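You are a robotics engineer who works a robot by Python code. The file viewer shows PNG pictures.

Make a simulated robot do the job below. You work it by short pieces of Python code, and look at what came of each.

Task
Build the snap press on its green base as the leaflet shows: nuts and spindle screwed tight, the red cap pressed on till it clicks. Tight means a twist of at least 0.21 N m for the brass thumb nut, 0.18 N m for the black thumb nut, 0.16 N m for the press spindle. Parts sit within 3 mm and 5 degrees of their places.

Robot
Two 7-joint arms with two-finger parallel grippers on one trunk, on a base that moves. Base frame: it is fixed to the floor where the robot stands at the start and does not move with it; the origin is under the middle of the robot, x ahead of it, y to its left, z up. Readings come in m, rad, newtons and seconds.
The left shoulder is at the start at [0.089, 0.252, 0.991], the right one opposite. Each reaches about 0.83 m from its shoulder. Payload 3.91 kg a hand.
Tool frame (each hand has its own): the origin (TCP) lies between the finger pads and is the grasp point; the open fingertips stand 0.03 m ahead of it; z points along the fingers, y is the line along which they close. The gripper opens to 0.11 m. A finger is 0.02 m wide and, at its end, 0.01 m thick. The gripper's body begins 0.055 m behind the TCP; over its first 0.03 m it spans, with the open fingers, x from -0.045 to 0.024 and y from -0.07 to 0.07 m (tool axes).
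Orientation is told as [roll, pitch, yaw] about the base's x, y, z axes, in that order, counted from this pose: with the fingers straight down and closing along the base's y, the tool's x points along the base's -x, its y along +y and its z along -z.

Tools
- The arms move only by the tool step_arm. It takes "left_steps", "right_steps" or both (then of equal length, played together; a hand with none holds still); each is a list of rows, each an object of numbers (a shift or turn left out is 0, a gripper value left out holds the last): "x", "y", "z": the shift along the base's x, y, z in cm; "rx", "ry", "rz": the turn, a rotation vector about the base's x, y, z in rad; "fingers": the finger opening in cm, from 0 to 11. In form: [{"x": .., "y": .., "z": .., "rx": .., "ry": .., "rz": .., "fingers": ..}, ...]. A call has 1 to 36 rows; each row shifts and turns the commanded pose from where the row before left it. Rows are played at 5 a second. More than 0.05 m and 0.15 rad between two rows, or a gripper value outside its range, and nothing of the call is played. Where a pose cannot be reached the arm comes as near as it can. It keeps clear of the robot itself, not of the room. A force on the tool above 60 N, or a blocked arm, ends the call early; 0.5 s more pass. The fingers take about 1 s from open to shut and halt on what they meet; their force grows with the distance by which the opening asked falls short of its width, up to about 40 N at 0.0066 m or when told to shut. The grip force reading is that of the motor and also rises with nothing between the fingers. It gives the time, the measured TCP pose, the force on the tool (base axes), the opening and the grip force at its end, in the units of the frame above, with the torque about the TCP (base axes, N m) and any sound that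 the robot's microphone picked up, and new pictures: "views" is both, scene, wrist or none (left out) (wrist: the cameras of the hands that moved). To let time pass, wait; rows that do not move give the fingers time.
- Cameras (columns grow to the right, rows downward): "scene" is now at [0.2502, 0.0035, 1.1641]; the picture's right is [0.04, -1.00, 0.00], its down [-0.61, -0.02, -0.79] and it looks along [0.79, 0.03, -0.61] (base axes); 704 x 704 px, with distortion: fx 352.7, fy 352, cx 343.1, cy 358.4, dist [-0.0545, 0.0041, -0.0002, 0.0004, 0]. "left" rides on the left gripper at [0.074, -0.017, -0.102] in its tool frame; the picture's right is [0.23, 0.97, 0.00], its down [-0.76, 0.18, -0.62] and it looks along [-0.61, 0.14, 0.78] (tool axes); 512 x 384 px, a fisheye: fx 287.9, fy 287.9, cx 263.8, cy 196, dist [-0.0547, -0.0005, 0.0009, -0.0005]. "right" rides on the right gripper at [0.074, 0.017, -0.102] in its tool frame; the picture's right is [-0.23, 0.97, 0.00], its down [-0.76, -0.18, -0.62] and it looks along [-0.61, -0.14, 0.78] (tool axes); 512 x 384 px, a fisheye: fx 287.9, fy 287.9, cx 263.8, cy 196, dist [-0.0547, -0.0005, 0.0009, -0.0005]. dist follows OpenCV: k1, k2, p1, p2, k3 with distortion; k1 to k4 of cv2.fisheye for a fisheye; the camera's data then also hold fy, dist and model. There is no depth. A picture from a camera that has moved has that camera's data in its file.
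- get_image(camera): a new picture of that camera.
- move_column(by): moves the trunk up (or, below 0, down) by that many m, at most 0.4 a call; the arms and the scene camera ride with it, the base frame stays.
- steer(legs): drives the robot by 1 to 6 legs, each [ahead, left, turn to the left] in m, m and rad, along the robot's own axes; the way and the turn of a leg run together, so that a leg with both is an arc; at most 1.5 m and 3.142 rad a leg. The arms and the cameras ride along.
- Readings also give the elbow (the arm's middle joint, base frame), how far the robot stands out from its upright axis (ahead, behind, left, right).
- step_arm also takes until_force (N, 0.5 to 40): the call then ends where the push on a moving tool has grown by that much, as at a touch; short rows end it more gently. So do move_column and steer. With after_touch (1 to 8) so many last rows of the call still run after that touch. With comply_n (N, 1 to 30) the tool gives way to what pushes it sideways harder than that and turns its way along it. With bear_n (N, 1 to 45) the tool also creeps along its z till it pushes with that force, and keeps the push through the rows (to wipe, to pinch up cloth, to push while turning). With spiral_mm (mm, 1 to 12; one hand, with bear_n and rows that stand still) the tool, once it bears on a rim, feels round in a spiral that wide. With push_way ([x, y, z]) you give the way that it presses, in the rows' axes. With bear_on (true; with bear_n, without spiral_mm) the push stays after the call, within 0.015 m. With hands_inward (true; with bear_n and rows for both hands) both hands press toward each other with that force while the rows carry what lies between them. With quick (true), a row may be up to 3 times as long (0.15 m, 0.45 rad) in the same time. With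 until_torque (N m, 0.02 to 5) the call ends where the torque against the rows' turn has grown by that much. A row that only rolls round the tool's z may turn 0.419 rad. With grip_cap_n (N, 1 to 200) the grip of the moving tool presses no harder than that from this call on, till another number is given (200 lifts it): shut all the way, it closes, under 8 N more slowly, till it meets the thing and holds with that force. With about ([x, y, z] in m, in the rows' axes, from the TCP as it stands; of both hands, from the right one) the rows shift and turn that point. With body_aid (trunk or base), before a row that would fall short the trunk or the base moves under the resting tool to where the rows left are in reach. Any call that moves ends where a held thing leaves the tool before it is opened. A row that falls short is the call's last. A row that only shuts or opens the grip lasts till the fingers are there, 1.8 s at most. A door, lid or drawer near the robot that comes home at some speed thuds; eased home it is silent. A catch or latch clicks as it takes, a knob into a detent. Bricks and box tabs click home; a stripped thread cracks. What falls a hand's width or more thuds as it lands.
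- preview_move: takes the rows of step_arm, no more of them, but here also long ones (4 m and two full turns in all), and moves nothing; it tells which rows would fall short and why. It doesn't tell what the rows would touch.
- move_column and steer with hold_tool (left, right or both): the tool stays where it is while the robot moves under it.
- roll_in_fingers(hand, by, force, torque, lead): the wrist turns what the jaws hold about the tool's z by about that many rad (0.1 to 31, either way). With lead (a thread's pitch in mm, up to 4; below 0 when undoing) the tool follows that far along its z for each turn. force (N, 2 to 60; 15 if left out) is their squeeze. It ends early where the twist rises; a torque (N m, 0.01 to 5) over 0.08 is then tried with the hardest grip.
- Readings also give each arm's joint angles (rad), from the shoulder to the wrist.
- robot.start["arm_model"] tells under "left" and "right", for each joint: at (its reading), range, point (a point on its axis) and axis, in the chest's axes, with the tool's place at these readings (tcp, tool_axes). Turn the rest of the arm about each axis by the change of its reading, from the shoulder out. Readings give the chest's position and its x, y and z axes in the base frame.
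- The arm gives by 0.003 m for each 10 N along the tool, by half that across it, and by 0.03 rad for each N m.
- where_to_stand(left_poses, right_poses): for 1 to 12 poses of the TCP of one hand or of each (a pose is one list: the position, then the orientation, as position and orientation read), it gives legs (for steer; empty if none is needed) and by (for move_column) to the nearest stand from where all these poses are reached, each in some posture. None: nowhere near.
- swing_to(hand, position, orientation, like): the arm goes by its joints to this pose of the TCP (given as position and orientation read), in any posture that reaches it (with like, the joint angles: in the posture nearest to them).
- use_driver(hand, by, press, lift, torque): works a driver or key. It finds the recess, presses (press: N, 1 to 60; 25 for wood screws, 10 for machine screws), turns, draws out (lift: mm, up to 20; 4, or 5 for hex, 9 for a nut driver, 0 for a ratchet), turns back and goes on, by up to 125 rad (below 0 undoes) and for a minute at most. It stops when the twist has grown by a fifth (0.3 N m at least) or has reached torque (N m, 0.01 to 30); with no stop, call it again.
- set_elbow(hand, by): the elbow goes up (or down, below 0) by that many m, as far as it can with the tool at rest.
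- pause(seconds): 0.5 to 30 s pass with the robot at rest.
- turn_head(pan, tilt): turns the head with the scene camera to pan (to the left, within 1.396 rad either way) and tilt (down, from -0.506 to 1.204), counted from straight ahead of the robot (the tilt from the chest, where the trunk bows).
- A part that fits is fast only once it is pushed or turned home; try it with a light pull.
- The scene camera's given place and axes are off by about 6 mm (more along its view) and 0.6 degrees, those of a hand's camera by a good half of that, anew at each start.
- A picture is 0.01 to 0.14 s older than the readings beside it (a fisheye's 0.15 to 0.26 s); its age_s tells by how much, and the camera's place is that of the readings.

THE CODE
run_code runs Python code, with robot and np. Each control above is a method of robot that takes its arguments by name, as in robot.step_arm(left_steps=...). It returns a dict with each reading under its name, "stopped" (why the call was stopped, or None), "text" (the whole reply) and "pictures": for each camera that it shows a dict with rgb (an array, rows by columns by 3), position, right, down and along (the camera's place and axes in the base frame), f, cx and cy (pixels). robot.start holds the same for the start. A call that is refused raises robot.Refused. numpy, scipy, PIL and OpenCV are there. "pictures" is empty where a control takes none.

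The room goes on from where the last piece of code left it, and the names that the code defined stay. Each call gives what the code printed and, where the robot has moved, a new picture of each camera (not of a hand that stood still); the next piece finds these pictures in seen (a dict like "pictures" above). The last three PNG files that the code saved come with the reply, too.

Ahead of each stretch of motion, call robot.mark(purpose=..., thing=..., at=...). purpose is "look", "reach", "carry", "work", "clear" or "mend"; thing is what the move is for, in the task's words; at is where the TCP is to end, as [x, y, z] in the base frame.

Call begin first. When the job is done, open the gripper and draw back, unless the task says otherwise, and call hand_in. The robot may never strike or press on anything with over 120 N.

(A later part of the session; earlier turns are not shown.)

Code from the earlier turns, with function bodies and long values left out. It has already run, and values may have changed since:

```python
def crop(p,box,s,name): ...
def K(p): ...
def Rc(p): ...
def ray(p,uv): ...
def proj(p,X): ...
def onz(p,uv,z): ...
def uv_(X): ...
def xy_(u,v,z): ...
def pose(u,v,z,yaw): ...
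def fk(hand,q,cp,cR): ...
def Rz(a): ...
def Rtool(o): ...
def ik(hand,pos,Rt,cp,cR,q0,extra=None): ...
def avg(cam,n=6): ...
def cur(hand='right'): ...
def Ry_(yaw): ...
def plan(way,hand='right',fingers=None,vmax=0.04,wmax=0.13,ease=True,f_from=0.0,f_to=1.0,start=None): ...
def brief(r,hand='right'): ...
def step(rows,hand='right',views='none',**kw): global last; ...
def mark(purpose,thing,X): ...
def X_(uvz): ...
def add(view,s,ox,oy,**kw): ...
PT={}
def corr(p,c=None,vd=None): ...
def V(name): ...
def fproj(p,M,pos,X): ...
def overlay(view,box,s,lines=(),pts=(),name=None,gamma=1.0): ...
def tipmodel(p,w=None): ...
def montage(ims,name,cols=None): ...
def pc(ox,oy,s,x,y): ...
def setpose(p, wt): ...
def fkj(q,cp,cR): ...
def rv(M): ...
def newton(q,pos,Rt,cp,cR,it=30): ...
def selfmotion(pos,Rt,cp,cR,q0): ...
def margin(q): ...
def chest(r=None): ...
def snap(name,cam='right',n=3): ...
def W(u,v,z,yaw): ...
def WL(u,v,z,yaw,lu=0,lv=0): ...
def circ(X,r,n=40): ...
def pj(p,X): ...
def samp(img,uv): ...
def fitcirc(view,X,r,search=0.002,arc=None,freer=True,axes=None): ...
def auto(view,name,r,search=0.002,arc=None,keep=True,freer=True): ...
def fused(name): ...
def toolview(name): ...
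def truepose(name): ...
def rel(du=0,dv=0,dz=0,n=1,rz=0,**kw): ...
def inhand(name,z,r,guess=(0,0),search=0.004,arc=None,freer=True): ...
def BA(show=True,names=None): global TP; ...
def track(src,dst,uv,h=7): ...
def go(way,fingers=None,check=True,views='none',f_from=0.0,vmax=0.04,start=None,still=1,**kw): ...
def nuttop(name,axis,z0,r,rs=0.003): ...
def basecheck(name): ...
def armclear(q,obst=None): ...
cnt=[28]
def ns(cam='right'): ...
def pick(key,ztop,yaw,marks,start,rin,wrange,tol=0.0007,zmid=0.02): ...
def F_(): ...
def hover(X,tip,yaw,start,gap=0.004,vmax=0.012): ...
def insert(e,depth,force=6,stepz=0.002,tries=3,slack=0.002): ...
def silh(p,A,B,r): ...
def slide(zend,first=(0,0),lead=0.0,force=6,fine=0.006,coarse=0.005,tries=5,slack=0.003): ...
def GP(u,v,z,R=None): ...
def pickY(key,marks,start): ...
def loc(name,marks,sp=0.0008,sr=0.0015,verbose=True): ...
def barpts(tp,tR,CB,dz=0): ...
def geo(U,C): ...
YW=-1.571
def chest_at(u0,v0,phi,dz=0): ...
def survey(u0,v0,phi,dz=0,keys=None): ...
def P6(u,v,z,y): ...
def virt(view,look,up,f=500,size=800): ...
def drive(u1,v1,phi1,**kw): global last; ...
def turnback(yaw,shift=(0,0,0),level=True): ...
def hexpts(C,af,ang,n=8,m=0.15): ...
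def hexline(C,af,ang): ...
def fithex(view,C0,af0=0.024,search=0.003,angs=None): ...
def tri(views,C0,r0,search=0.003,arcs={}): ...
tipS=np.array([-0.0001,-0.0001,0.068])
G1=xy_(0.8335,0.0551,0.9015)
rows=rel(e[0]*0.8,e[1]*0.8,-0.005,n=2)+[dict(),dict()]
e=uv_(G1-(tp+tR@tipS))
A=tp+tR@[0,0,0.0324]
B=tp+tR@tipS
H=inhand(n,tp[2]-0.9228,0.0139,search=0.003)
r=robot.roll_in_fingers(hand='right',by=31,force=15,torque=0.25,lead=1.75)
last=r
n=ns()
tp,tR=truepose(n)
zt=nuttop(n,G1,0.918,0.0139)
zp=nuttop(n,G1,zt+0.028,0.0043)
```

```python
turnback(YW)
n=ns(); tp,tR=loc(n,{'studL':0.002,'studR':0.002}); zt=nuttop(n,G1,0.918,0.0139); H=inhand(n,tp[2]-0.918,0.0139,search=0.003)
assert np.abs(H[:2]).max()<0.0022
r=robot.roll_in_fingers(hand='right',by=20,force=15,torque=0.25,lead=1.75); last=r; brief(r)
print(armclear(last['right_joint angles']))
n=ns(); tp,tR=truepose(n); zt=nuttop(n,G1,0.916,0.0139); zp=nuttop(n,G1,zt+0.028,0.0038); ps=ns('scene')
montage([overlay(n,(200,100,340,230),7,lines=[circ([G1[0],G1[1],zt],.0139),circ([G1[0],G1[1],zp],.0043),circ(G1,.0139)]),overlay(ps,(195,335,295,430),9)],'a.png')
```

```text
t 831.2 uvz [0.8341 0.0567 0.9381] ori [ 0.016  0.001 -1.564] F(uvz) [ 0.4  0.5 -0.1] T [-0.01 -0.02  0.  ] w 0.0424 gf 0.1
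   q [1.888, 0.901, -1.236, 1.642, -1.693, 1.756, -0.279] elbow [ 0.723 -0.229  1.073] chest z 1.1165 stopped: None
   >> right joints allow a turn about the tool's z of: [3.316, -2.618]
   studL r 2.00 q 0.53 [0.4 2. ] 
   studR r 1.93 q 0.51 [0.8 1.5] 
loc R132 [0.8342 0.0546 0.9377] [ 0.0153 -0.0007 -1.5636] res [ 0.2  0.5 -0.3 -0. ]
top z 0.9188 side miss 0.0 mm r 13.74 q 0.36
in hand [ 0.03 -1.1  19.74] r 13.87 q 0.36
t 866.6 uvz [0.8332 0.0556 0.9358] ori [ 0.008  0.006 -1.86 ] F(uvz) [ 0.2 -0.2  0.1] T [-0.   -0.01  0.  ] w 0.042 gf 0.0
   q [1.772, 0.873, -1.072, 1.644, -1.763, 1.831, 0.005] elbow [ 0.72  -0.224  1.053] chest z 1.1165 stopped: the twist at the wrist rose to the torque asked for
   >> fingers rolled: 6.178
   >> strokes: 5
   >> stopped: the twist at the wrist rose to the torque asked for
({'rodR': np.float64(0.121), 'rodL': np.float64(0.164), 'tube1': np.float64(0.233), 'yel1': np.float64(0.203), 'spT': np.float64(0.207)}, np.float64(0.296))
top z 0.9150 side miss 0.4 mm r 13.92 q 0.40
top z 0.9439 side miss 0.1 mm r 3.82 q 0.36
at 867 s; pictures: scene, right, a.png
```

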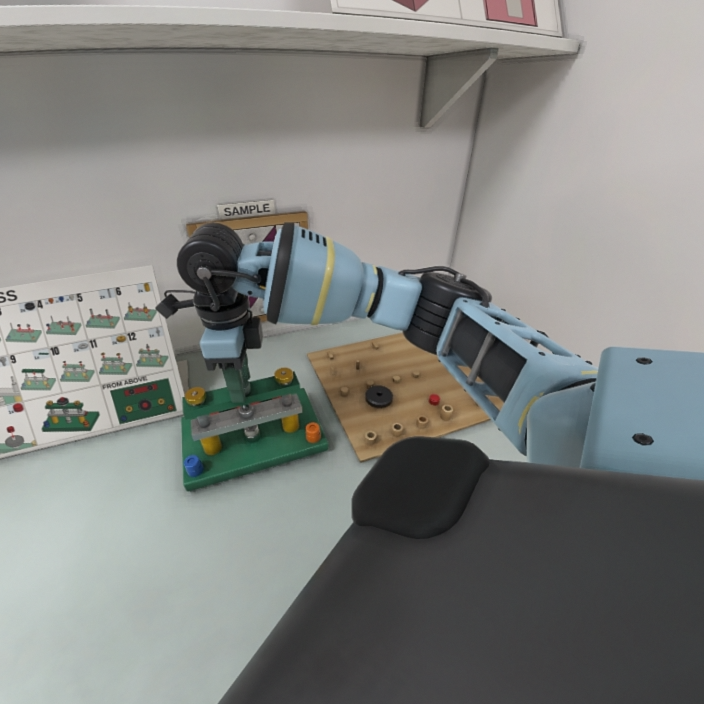

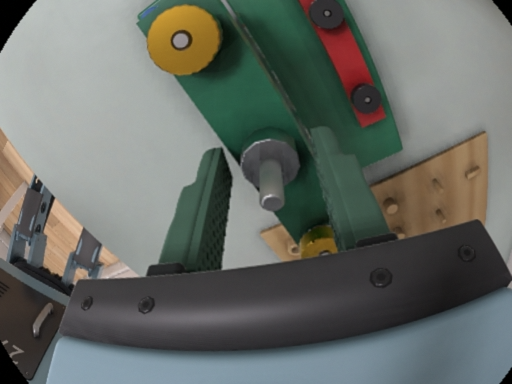

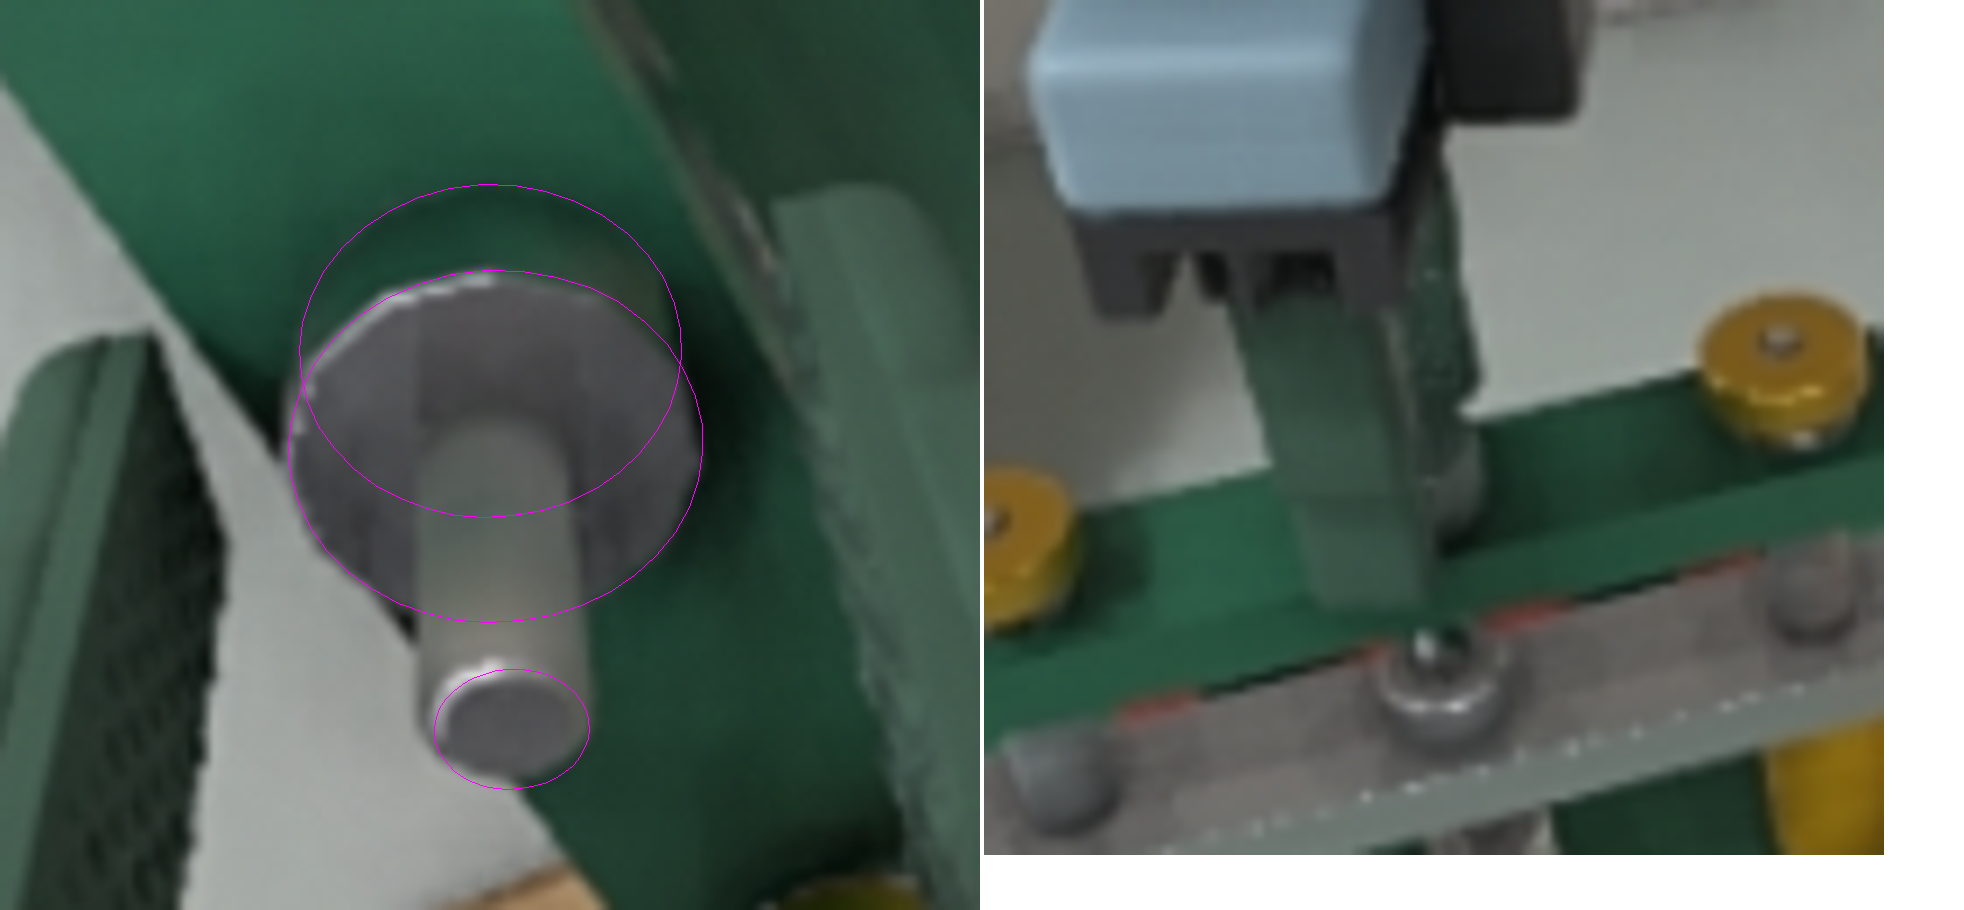

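```python
X=uv_(PT['wheel']); YH=-2.45
mark('reach','handwheel',xy_(X[0],X[1],X[2]+0.019))
go([W(0.8335,0.054,0.978,-1.87),W(0.84,-0.04,0.98,-2.05),W(X[0]-0.002,X[1]+0.025,0.90,YH),W(X[0],X[1],0.845,YH)],fingers=6.9,f_from=0.3,vmax=0.035,still=2)
n=ns(); tp,tR=truepose(n); ps=ns('scene')
overlay(n,(160,50,380,220),8,lines=[circ(PT['wheel'],.0285),circ(PT['wheel'],.0052)],name='a.png',gamma=0.6);
overlay(ps,(170,340,340,500),10,lines=[circ(G1,.0139)],name='b.png');
```

```text
t 869.7 uvz [ 0.8608 -0.2108  0.8451] ori [-0.003  0.001 -2.448] F(uvz) [-0.4  0.1 -0.7] T [ 0.03 -0.02 -0.02] w 0.0687 gf 0.1
   q [1.613, 1.506, -1.299, 1.686, -1.621, 1.382, 0.075] elbow [ 0.625 -0.4    1.096] chest z 1.1179 stopped: None
   >> right joints allow a turn about the tool's z of: [2.793, -2.967]
at 870 s; pictures: scene, right, a.png, b.png
```

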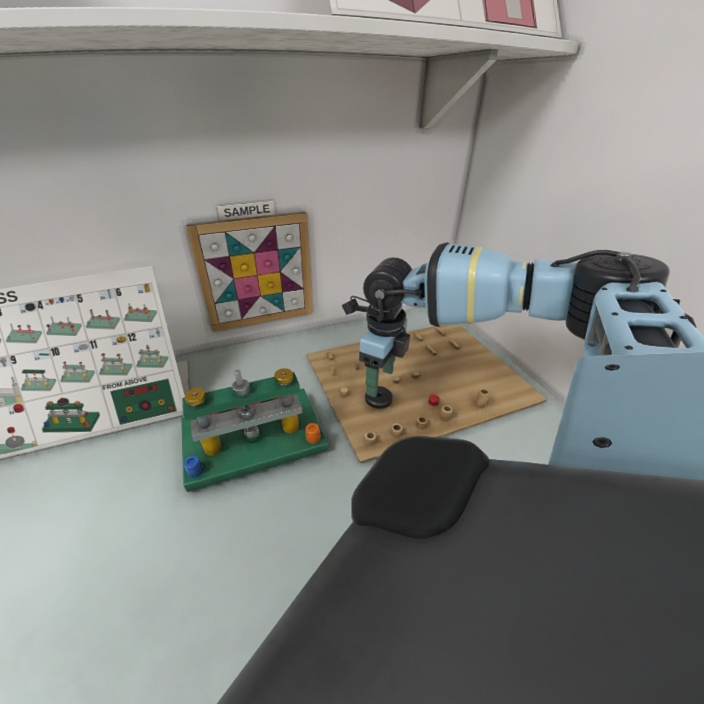

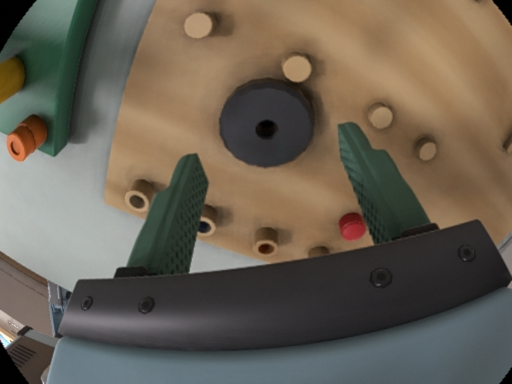

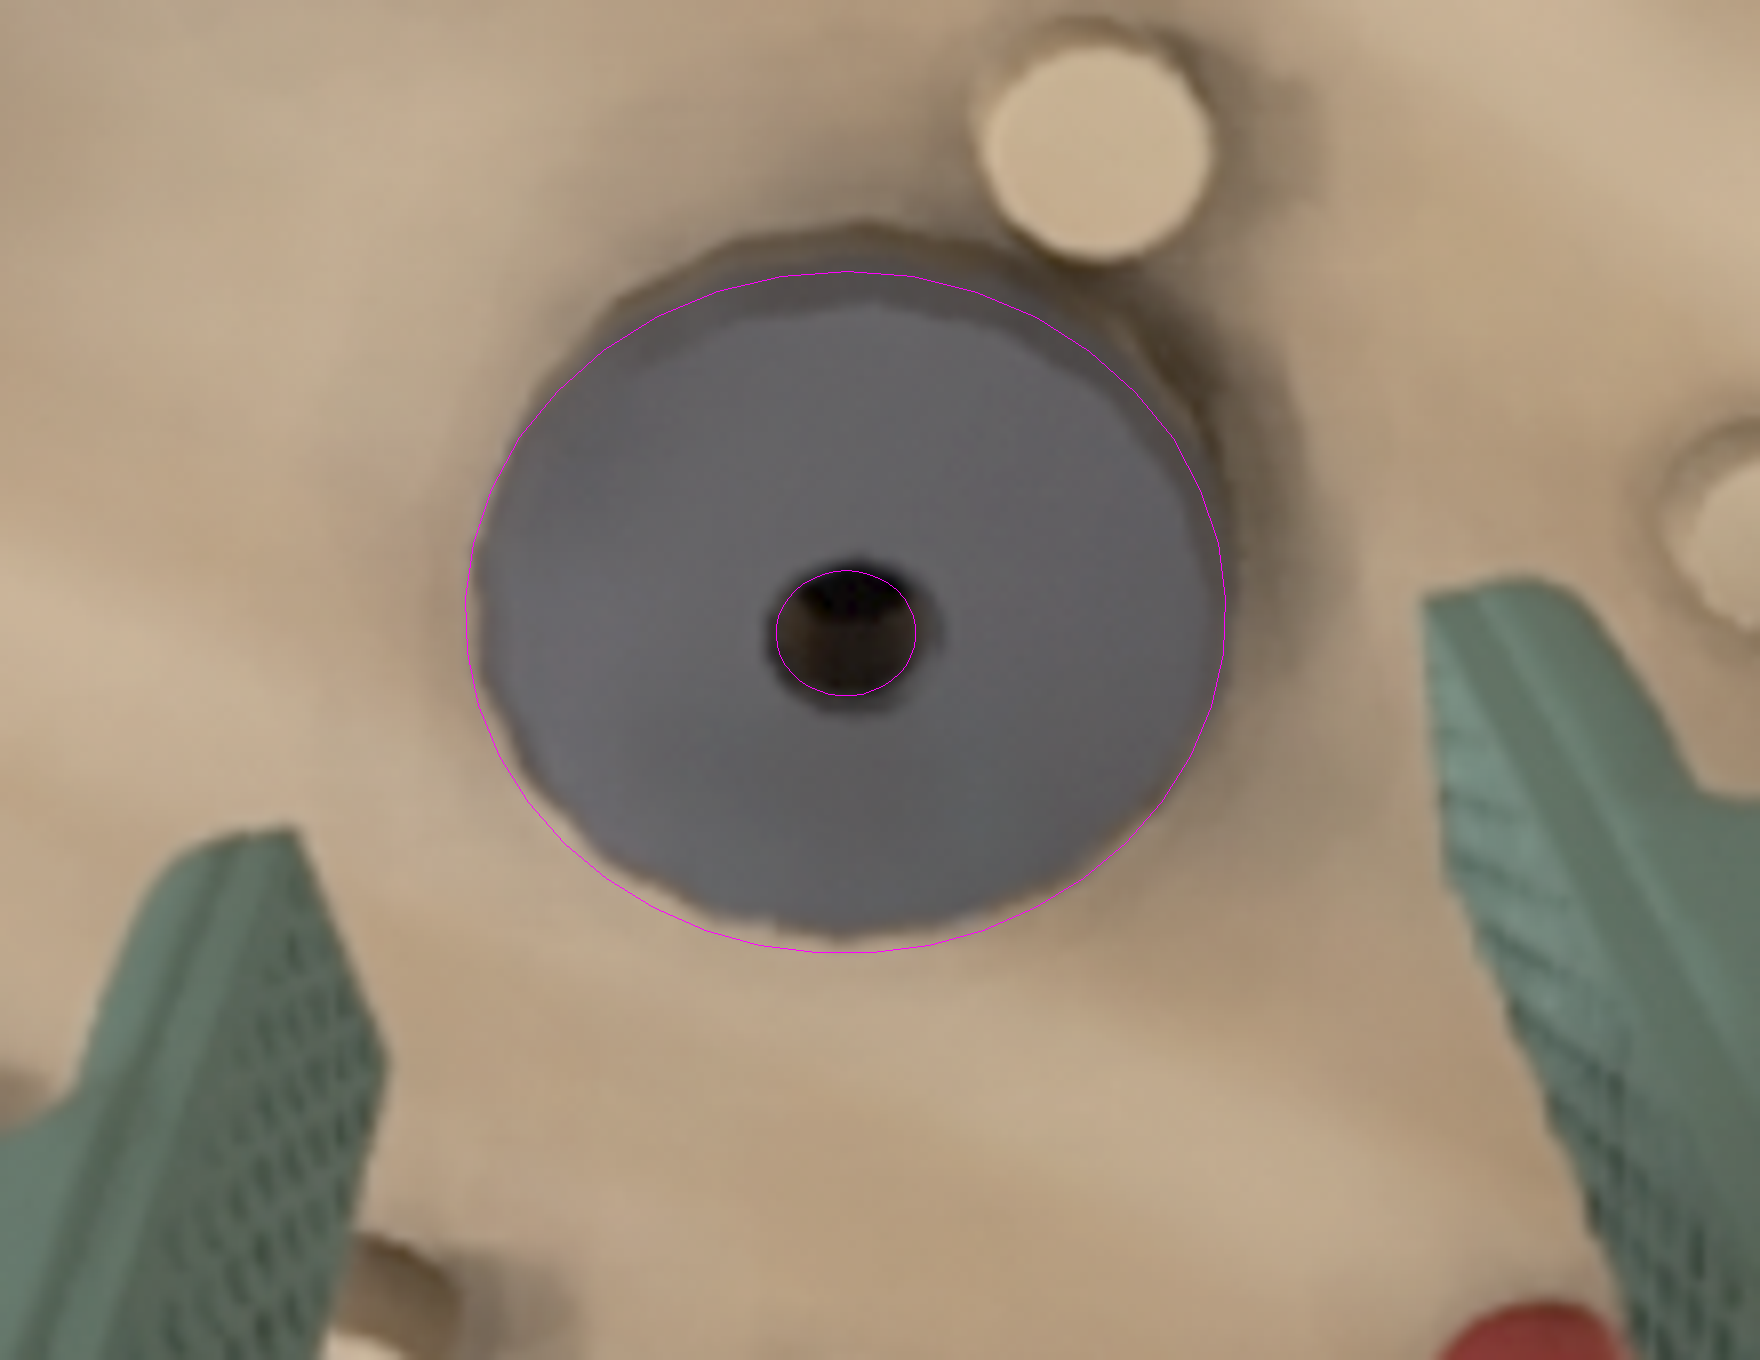

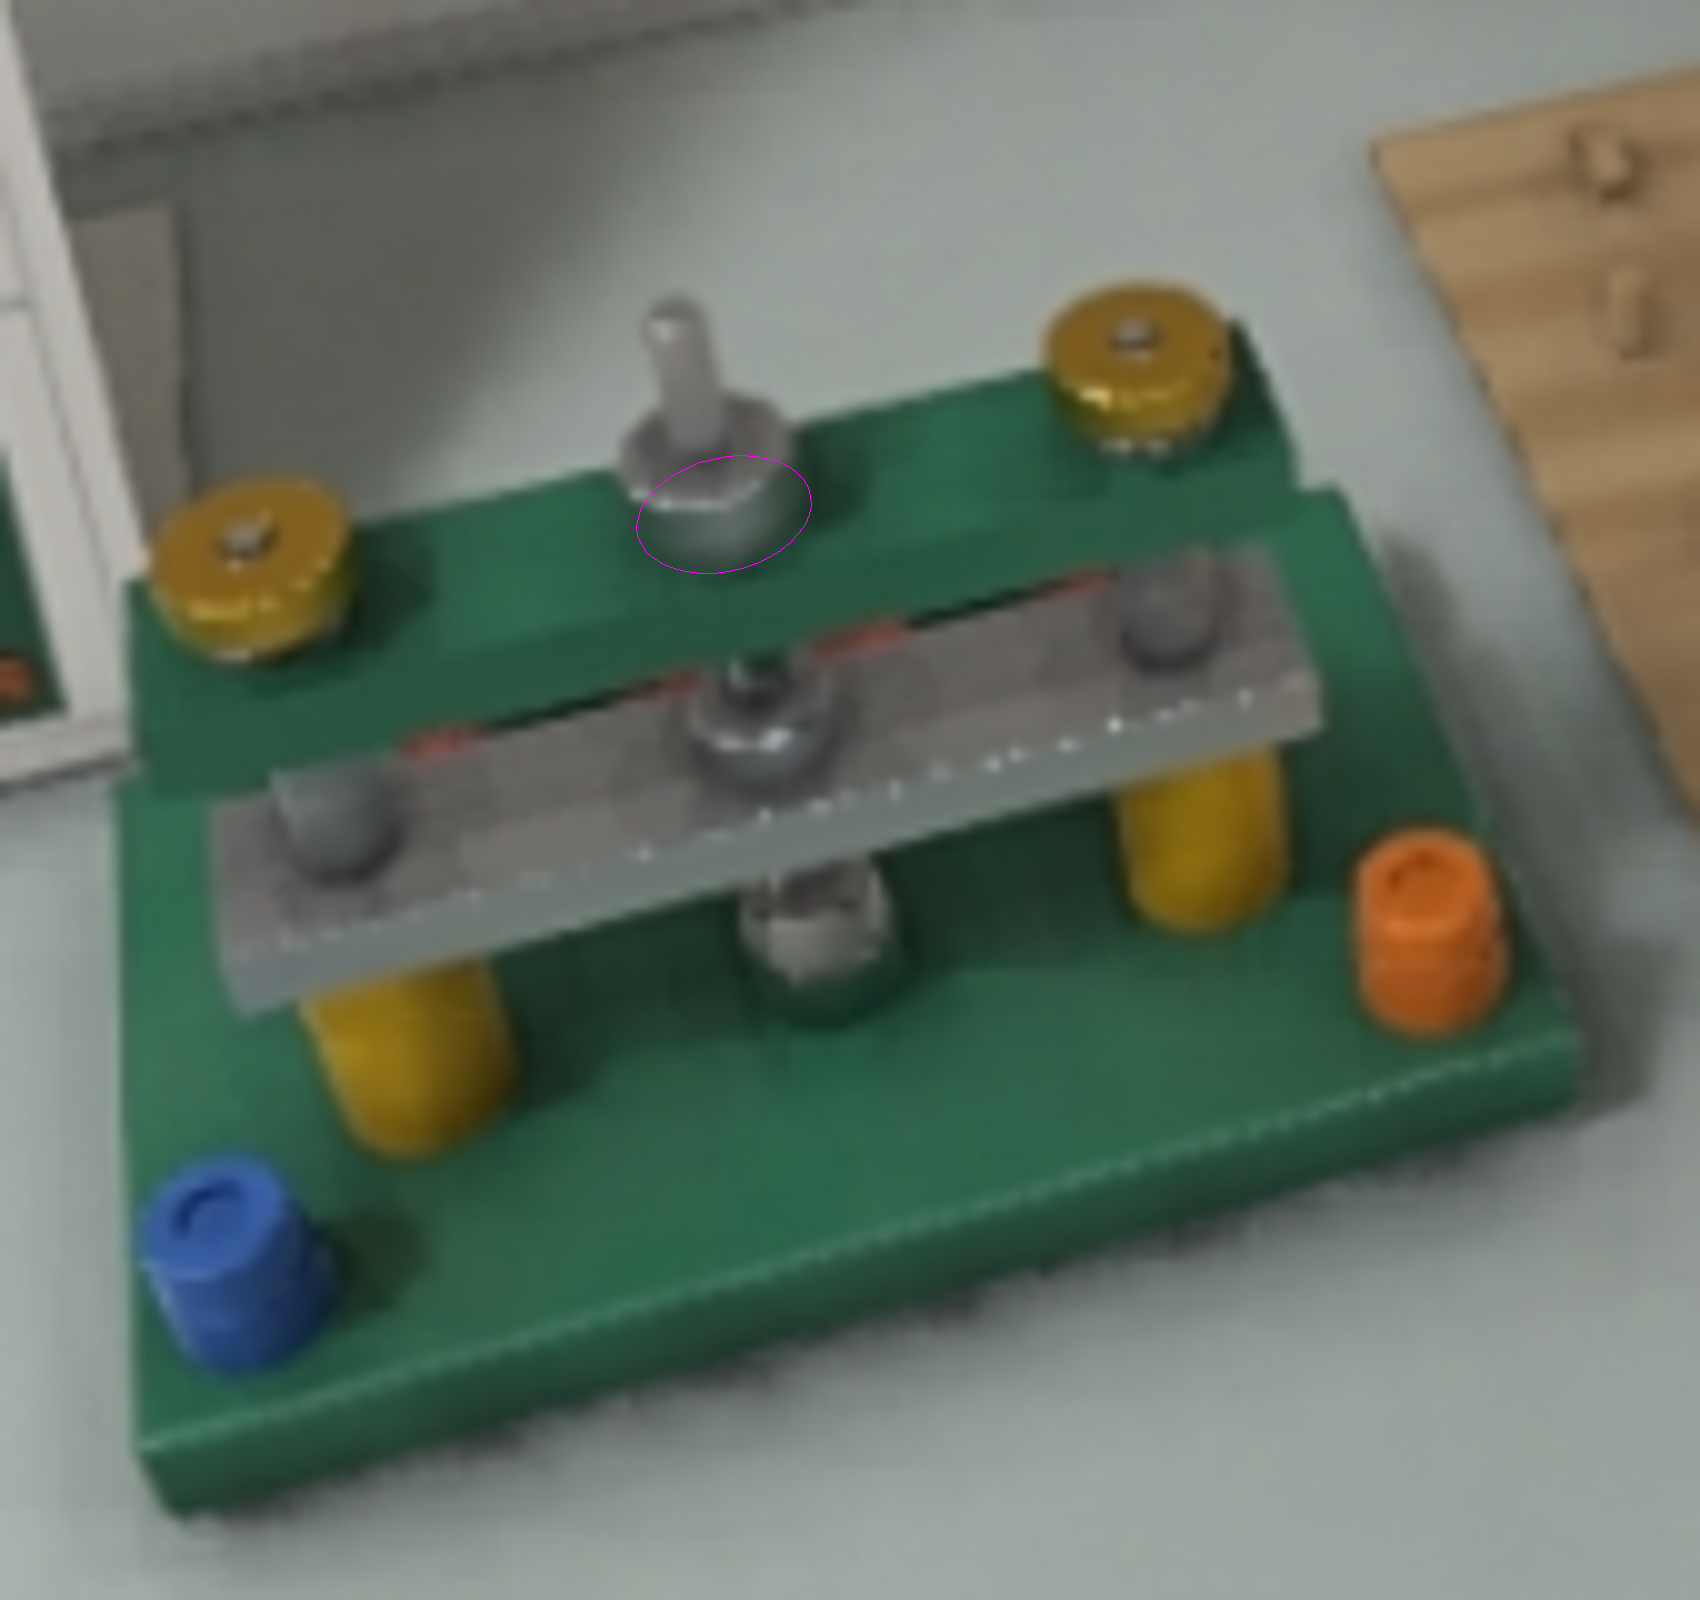

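```python
WH=tri([n,'R85','R86'],PT['wheel'],0.0063,0.003)
C,rr,q=fitcirc(n,PT['wheel'],0.0063,0.003); print(uv_(C),rr,q); PT['wheel']=C
HH=pick('wheel',0.0185,YH,{'wheel':round(rr,4)},(tp,tR),rr,(0.050,0.060),tol=0.001)
n='R%d'%cnt[0]; tp,tR=truepose(n); HO=inhand(n,HH[2],0.027,guess=HH[:2],search=0.002)
overlay(toolview(n),(180,80,360,240),8,lines=[circ(HH,rr),circ(HO,.028),circ(HO+[0,0,.015],.028)],name='a.png',gamma=0.6);
```

```text
R135 [ 0.8587 -0.2098  0.7826] r 5.79 q 0.45
   R85 [ 0.8596 -0.209   0.7826] r 4.34 q 0.49
   R86 [ 0.8621 -0.2079  0.7826] r 4.26 q 0.47
 -> [ 0.8581 -0.2103  0.7809] [np.float64(0.1), np.float64(0.5), np.float64(0.6)]
[ 0.8587 -0.2098  0.7826] 0.0057870765796686615 0.4477556174665658
t 871.9 uvz [ 0.8544 -0.2114  0.8005] ori [ 0.001 -0.002 -2.457] F(uvz) [-0.8  0.  -0.2] T [-0.03 -0.   -0.01] w 0.0687 gf 0.1
   q [1.536, 1.48, -1.337, 1.662, -1.648, 1.271, 0.093] elbow [ 0.627 -0.394  1.083] chest z 1.1179 stopped: None
   >> right joints allow a turn about the tool's z of: [2.793, -2.967]
   wheel r 5.30 q 0.43 [-0.4 -0.6] 
loc R137 [ 0.8556 -0.2105  0.8   ] [ 0.0004 -0.0014 -2.4554] res [-0.1 -0.1]
trim [3.1 0.7 1.1]
t 873.3 uvz [ 0.8597 -0.2088  0.8013] ori [ 0.003  0.    -2.457] F(uvz) [-1.3 -0.8  2.4] T [-0.    0.03 -0.02] w 0.0566 gf 40.1
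   q [1.538, 1.47, -1.332, 1.649, -1.649, 1.278, 0.091] elbow [ 0.628 -0.394  1.082] chest z 1.1179 stopped: None
   >> right joints allow a turn about the tool's z of: [2.793, -2.967]
in hand [-1.87 -0.05 18.95] r 5.34 q 0.43
in hand [-2.69 -0.23 18.95] r 26.23 q 0.30
at 873 s; pictures: scene, right, a.png
```

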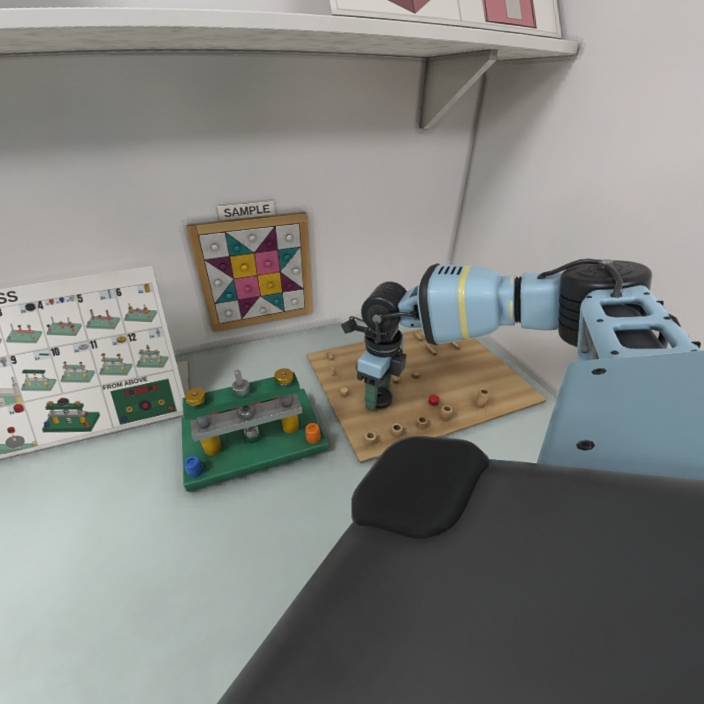

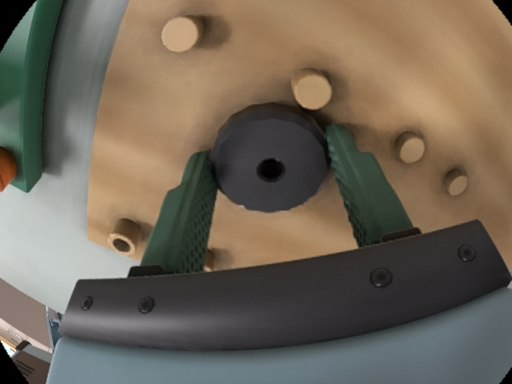

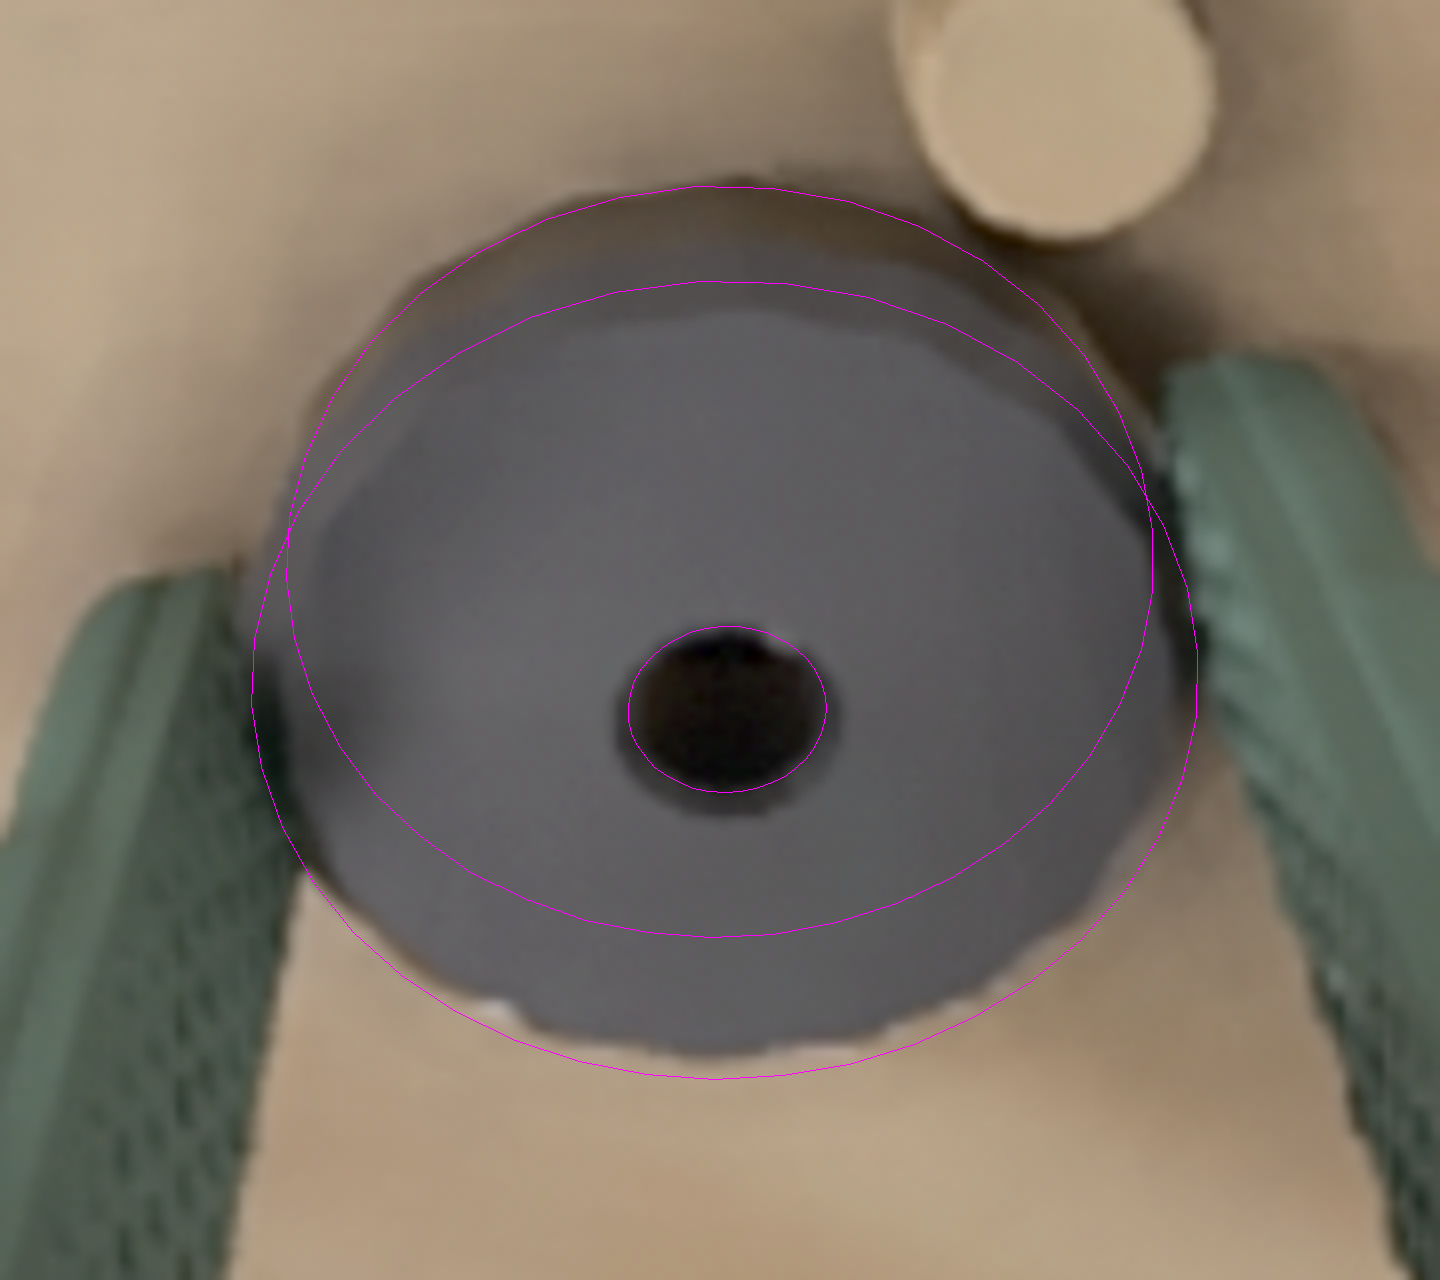

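```python
tipH=np.array([-0.0025,-0.00015,0.0345]); Rt=Ry_(YH); PIN=np.array([G1[0],G1[1],0.944]); PT['pin']=PIN
end=PIN+[0,0,0.005]-Rt@tipH
mark('carry','handwheel',[end[0],end[1],0.950])
way=[(tp+xy_(-0.001,0,0.035),tR),W(0.853,-0.17,0.92,YH),W(0.842,-0.06,0.985,YH),W(0.836,0.02,0.997,YH),(end+xy_(0,-0.004,0.007),Rt),(end,Rt)]
go(way,start=(tp,tR),vmax=0.033,still=2)
n=ns(); tp,tR=loc(n,{'studL':0.002,'studR':0.002,'rodL':0.003}); ps=ns('scene')
HO=inhand(n,HH[2],0.0262,guess=tipH[:2],search=0.002)
e=uv_(PIN-(tp+tR@tipH)); print('err',(e*1000).round(1))
B=tp+tR@tipH
montage([overlay(n,(190,70,350,230),6,lines=[circ(PIN,.0038),circ(PIN-[0,0,.0285],.0139),circ(B,.005)],gamma=0.6),overlay(ps,(195,320,290,415),9,lines=[circ(B,.028),circ(PIN-[0,0,.0285],.0139)])],'a.png')
```

```text
t 876.6 uvz [0.834  0.0568 0.9847] ori [ 0.001  0.003 -2.448] F(uvz) [ 0.6 -0.6 -0.5] T [-0.01  0.01  0.  ] w 0.0566 gf 39.5
   q [2.046, 0.894, -1.285, 1.616, -1.592, 1.82, 0.613] elbow [ 0.728 -0.222  1.1  ] chest z 1.1092 stopped: None
   >> right joints allow a turn about the tool's z of: [2.269, -3.491]
   studL out of view
   studR r 1.85 q 0.51 [-0.1  0.3] 
   rodL r 3.02 q 0.63 [0.1 0.1] 
loc R139 [0.8338 0.0564 0.9845] [ 0.0013  0.0028 -2.4475] res [ 0.1 -0.  -0.1  0. ]
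in hand [-2.7  -0.32 18.95] r 26.23 q 0.35
err [ 1.6  0.1 -5.9]
at 877 s; pictures: scene, right, a.png
```

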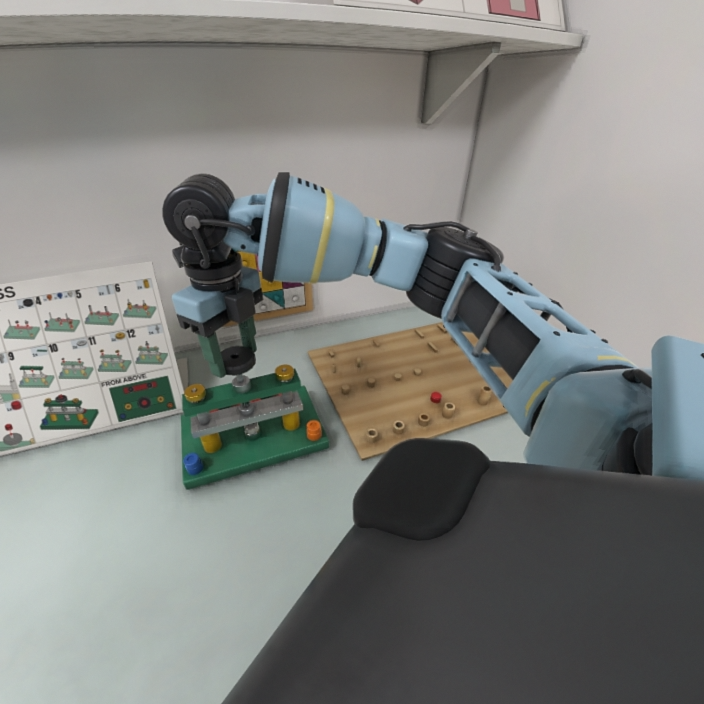

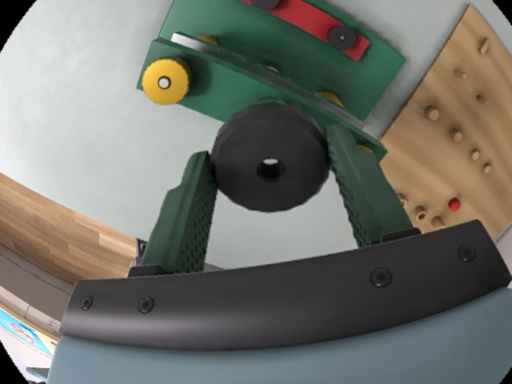

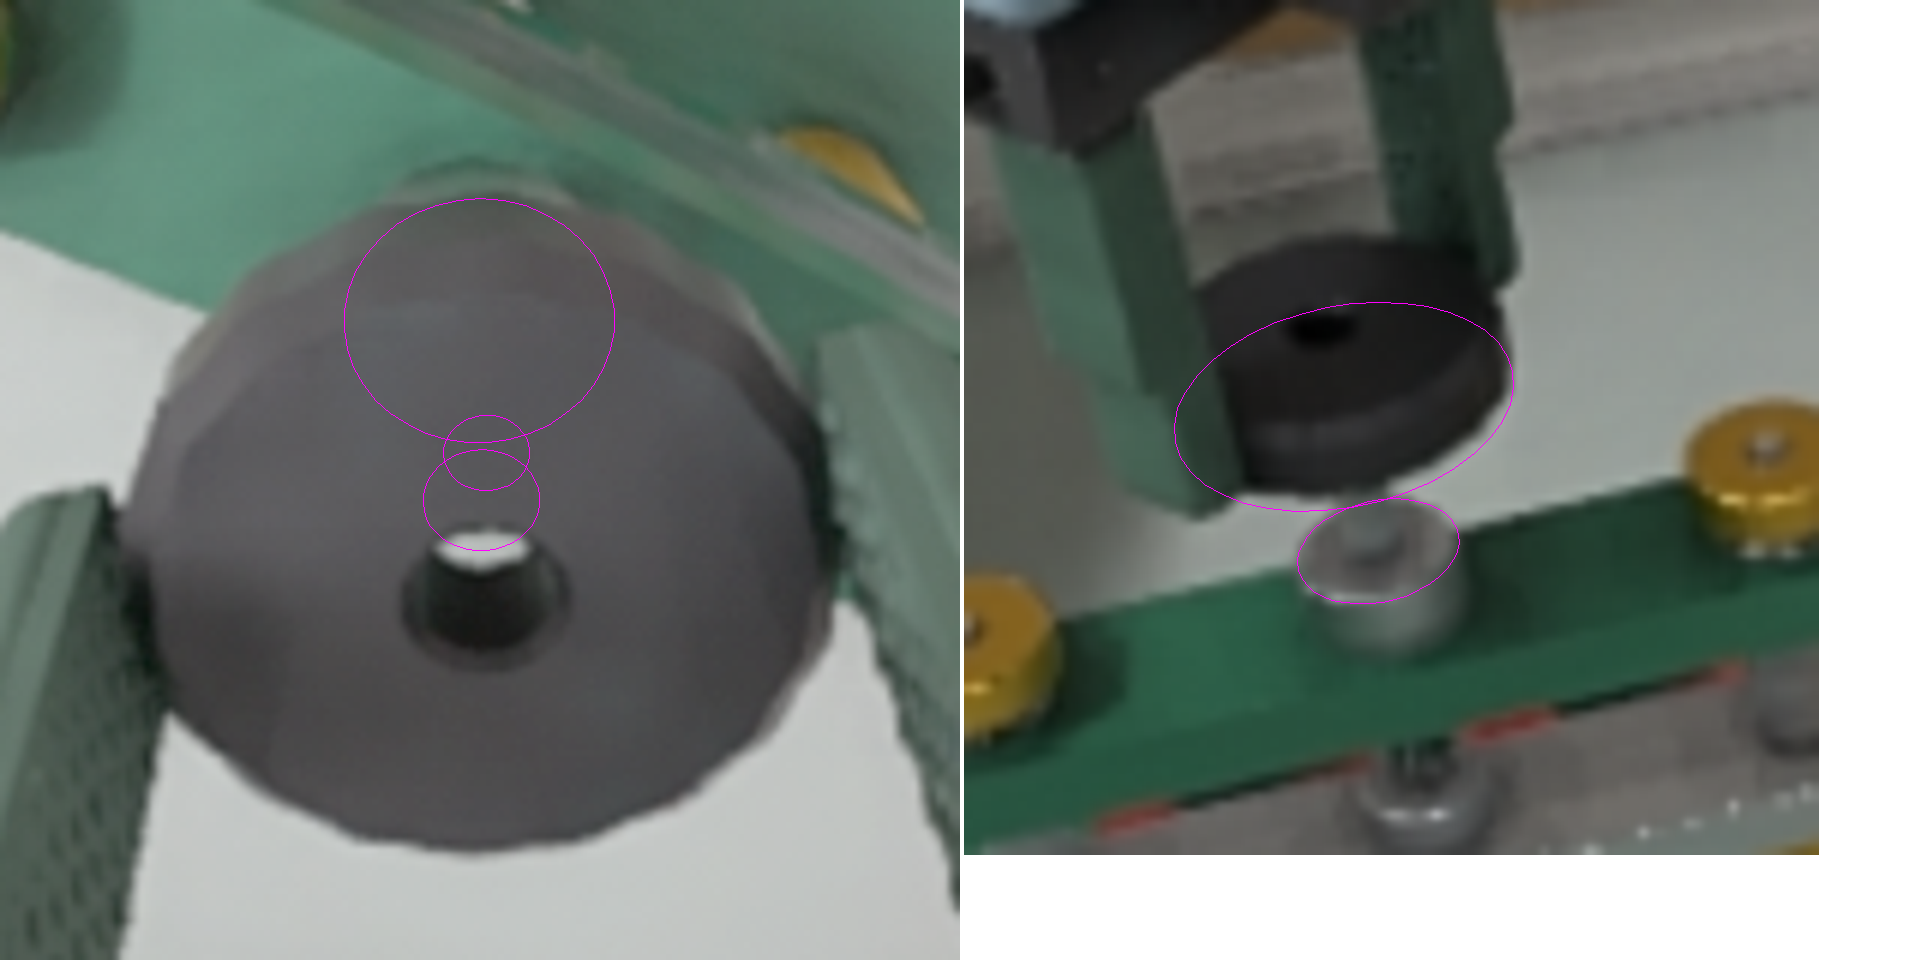

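```python
ok=slide(0.949,first=(0.0013,0.0),lead=0.012,force=6,slack=0.003)
n=ns(); tp,tR=loc(n,{'studR':0.002,'rodL':0.003}); ps=ns('scene')
print('wheel top',uv_(tp+tR@[tipH[0],tipH[1],HH[2]]))
B=tp+tR@tipH
montage([overlay(n,(190,70,350,230),5.5,lines=[circ(PIN,.0038)],gamma=0.6),overlay(ps,(195,320,290,415),9)],'a.png')
```

```text
t 879.9 uvz [0.8353 0.0571 0.9493] ori [ 0.001  0.003 -2.448] F(uvz) [ 0.4 -0.4 -0.5] T [-0.01  0.01  0.01] w 0.0566 gf 39.8
   q [1.984, 0.902, -1.3, 1.627, -1.63, 1.759, 0.606] elbow [ 0.73  -0.226  1.086] chest z 1.1092 stopped: stopped in row 13 (right hand): the force on the tool changed by as much as was asked; the commanded pose now lies on the row's line, as far along as the tool got
   >> right joints allow a turn about the tool's z of: [2.443, -3.491]
   >> stopped in row 13 (right hand): the force on the tool changed by as much as was asked; the commanded pose now lies on the row's line, as far along as the tool got
   above the seat by 0.3 mm
   studR r 2.02 q 0.51 [-0.1  0.6] 
   rodL r 3.01 q 0.63 [0.2 0.2] 
loc R141 [0.8359 0.0565 0.9496] [ 0.0017  0.003  -2.4474] res [ 0.2  0.  -0.1  0. ]
wheel top [0.8339 0.0551 0.9306]
at 880 s; pictures: scene, right, a.png
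```

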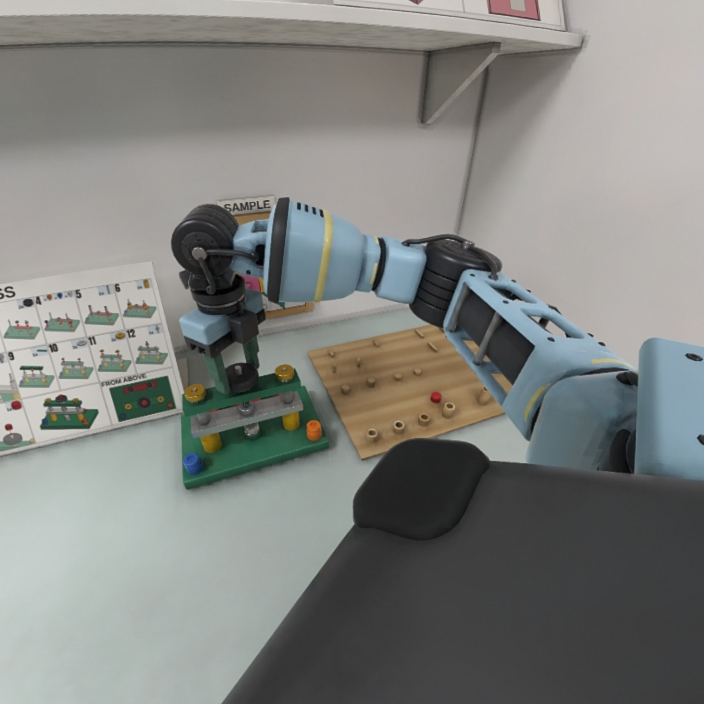

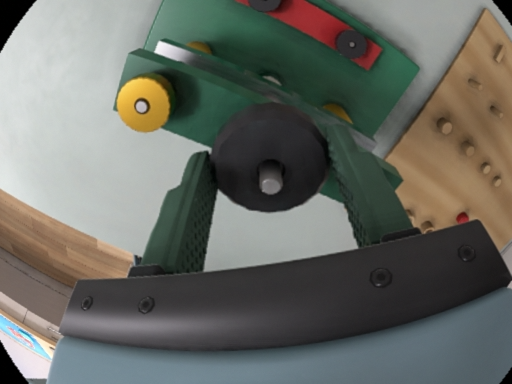

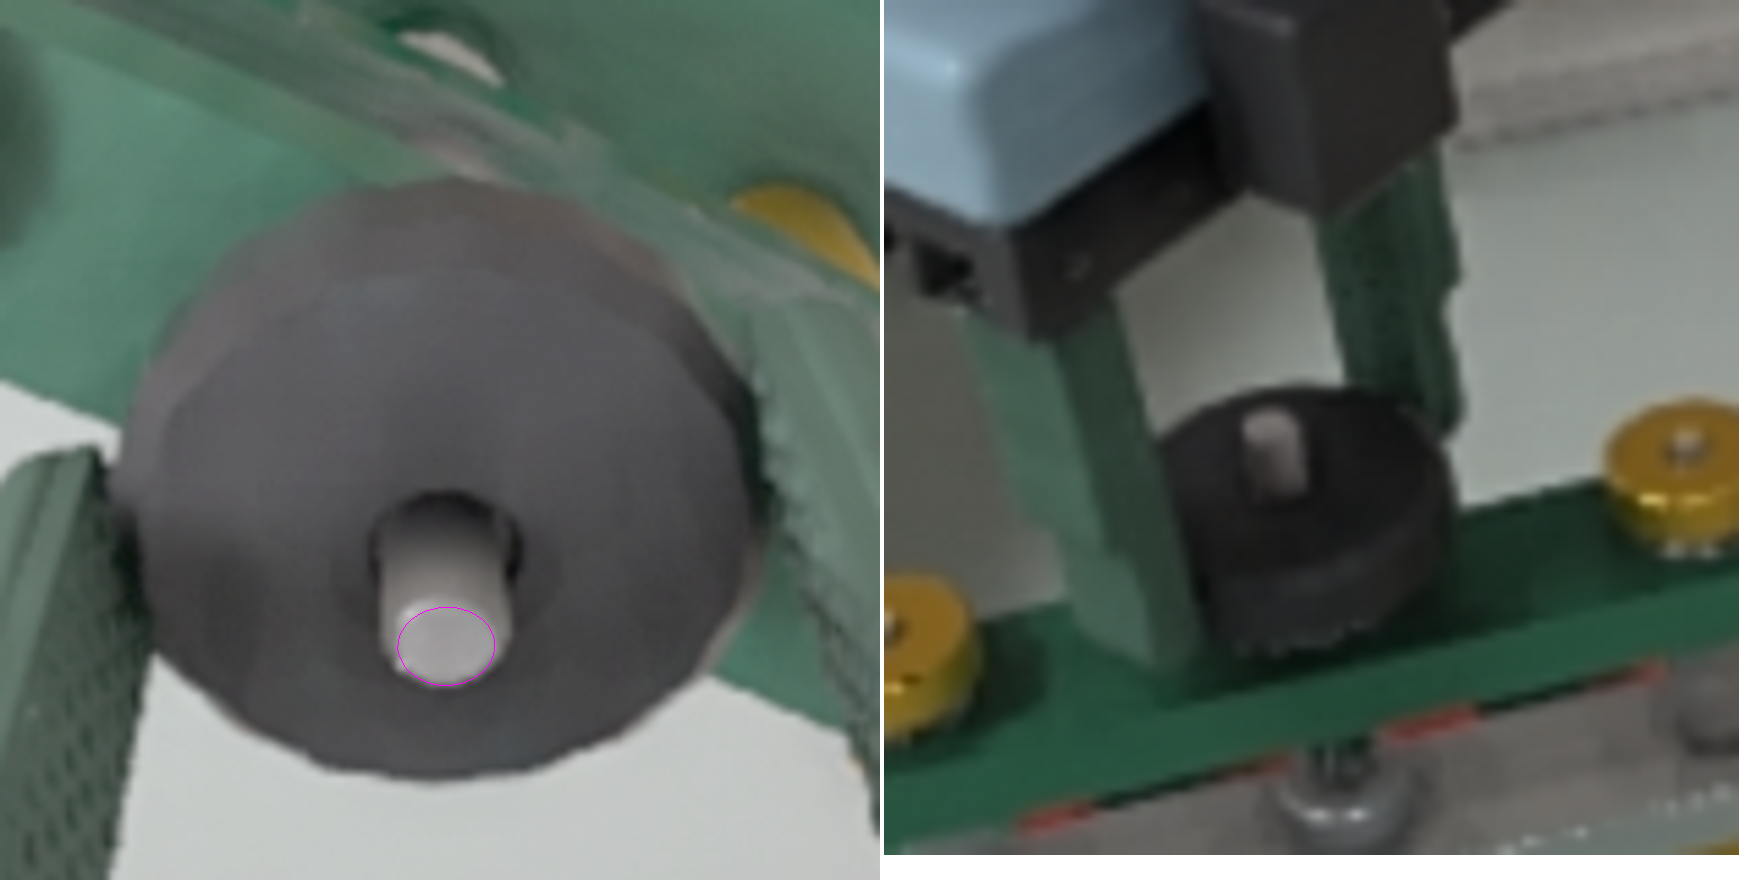

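```python
CAP=PT['cap'].copy(); print(uv_(CAP))
ims=[]
for k in ('R81','R80','R101','R103','R92','R135'):
    p=V(k); c=proj(p,np.array([CAP-[0,0,.004]]))[0]; w=36
    ims.append(overlay(k,(int(c[0]-w),int(c[1]-w),int(c[0]+w),int(c[1]+w)),600/(2*w),lines=[circ(CAP,.011),circ([CAP[0],CAP[1],0.7675],.011)],pts=[CAP],gamma=0.8))
montage(ims,'a.png',3)
```

```text
[ 0.8114 -0.315   0.7789]
at 880 s; pictures: a.png
```

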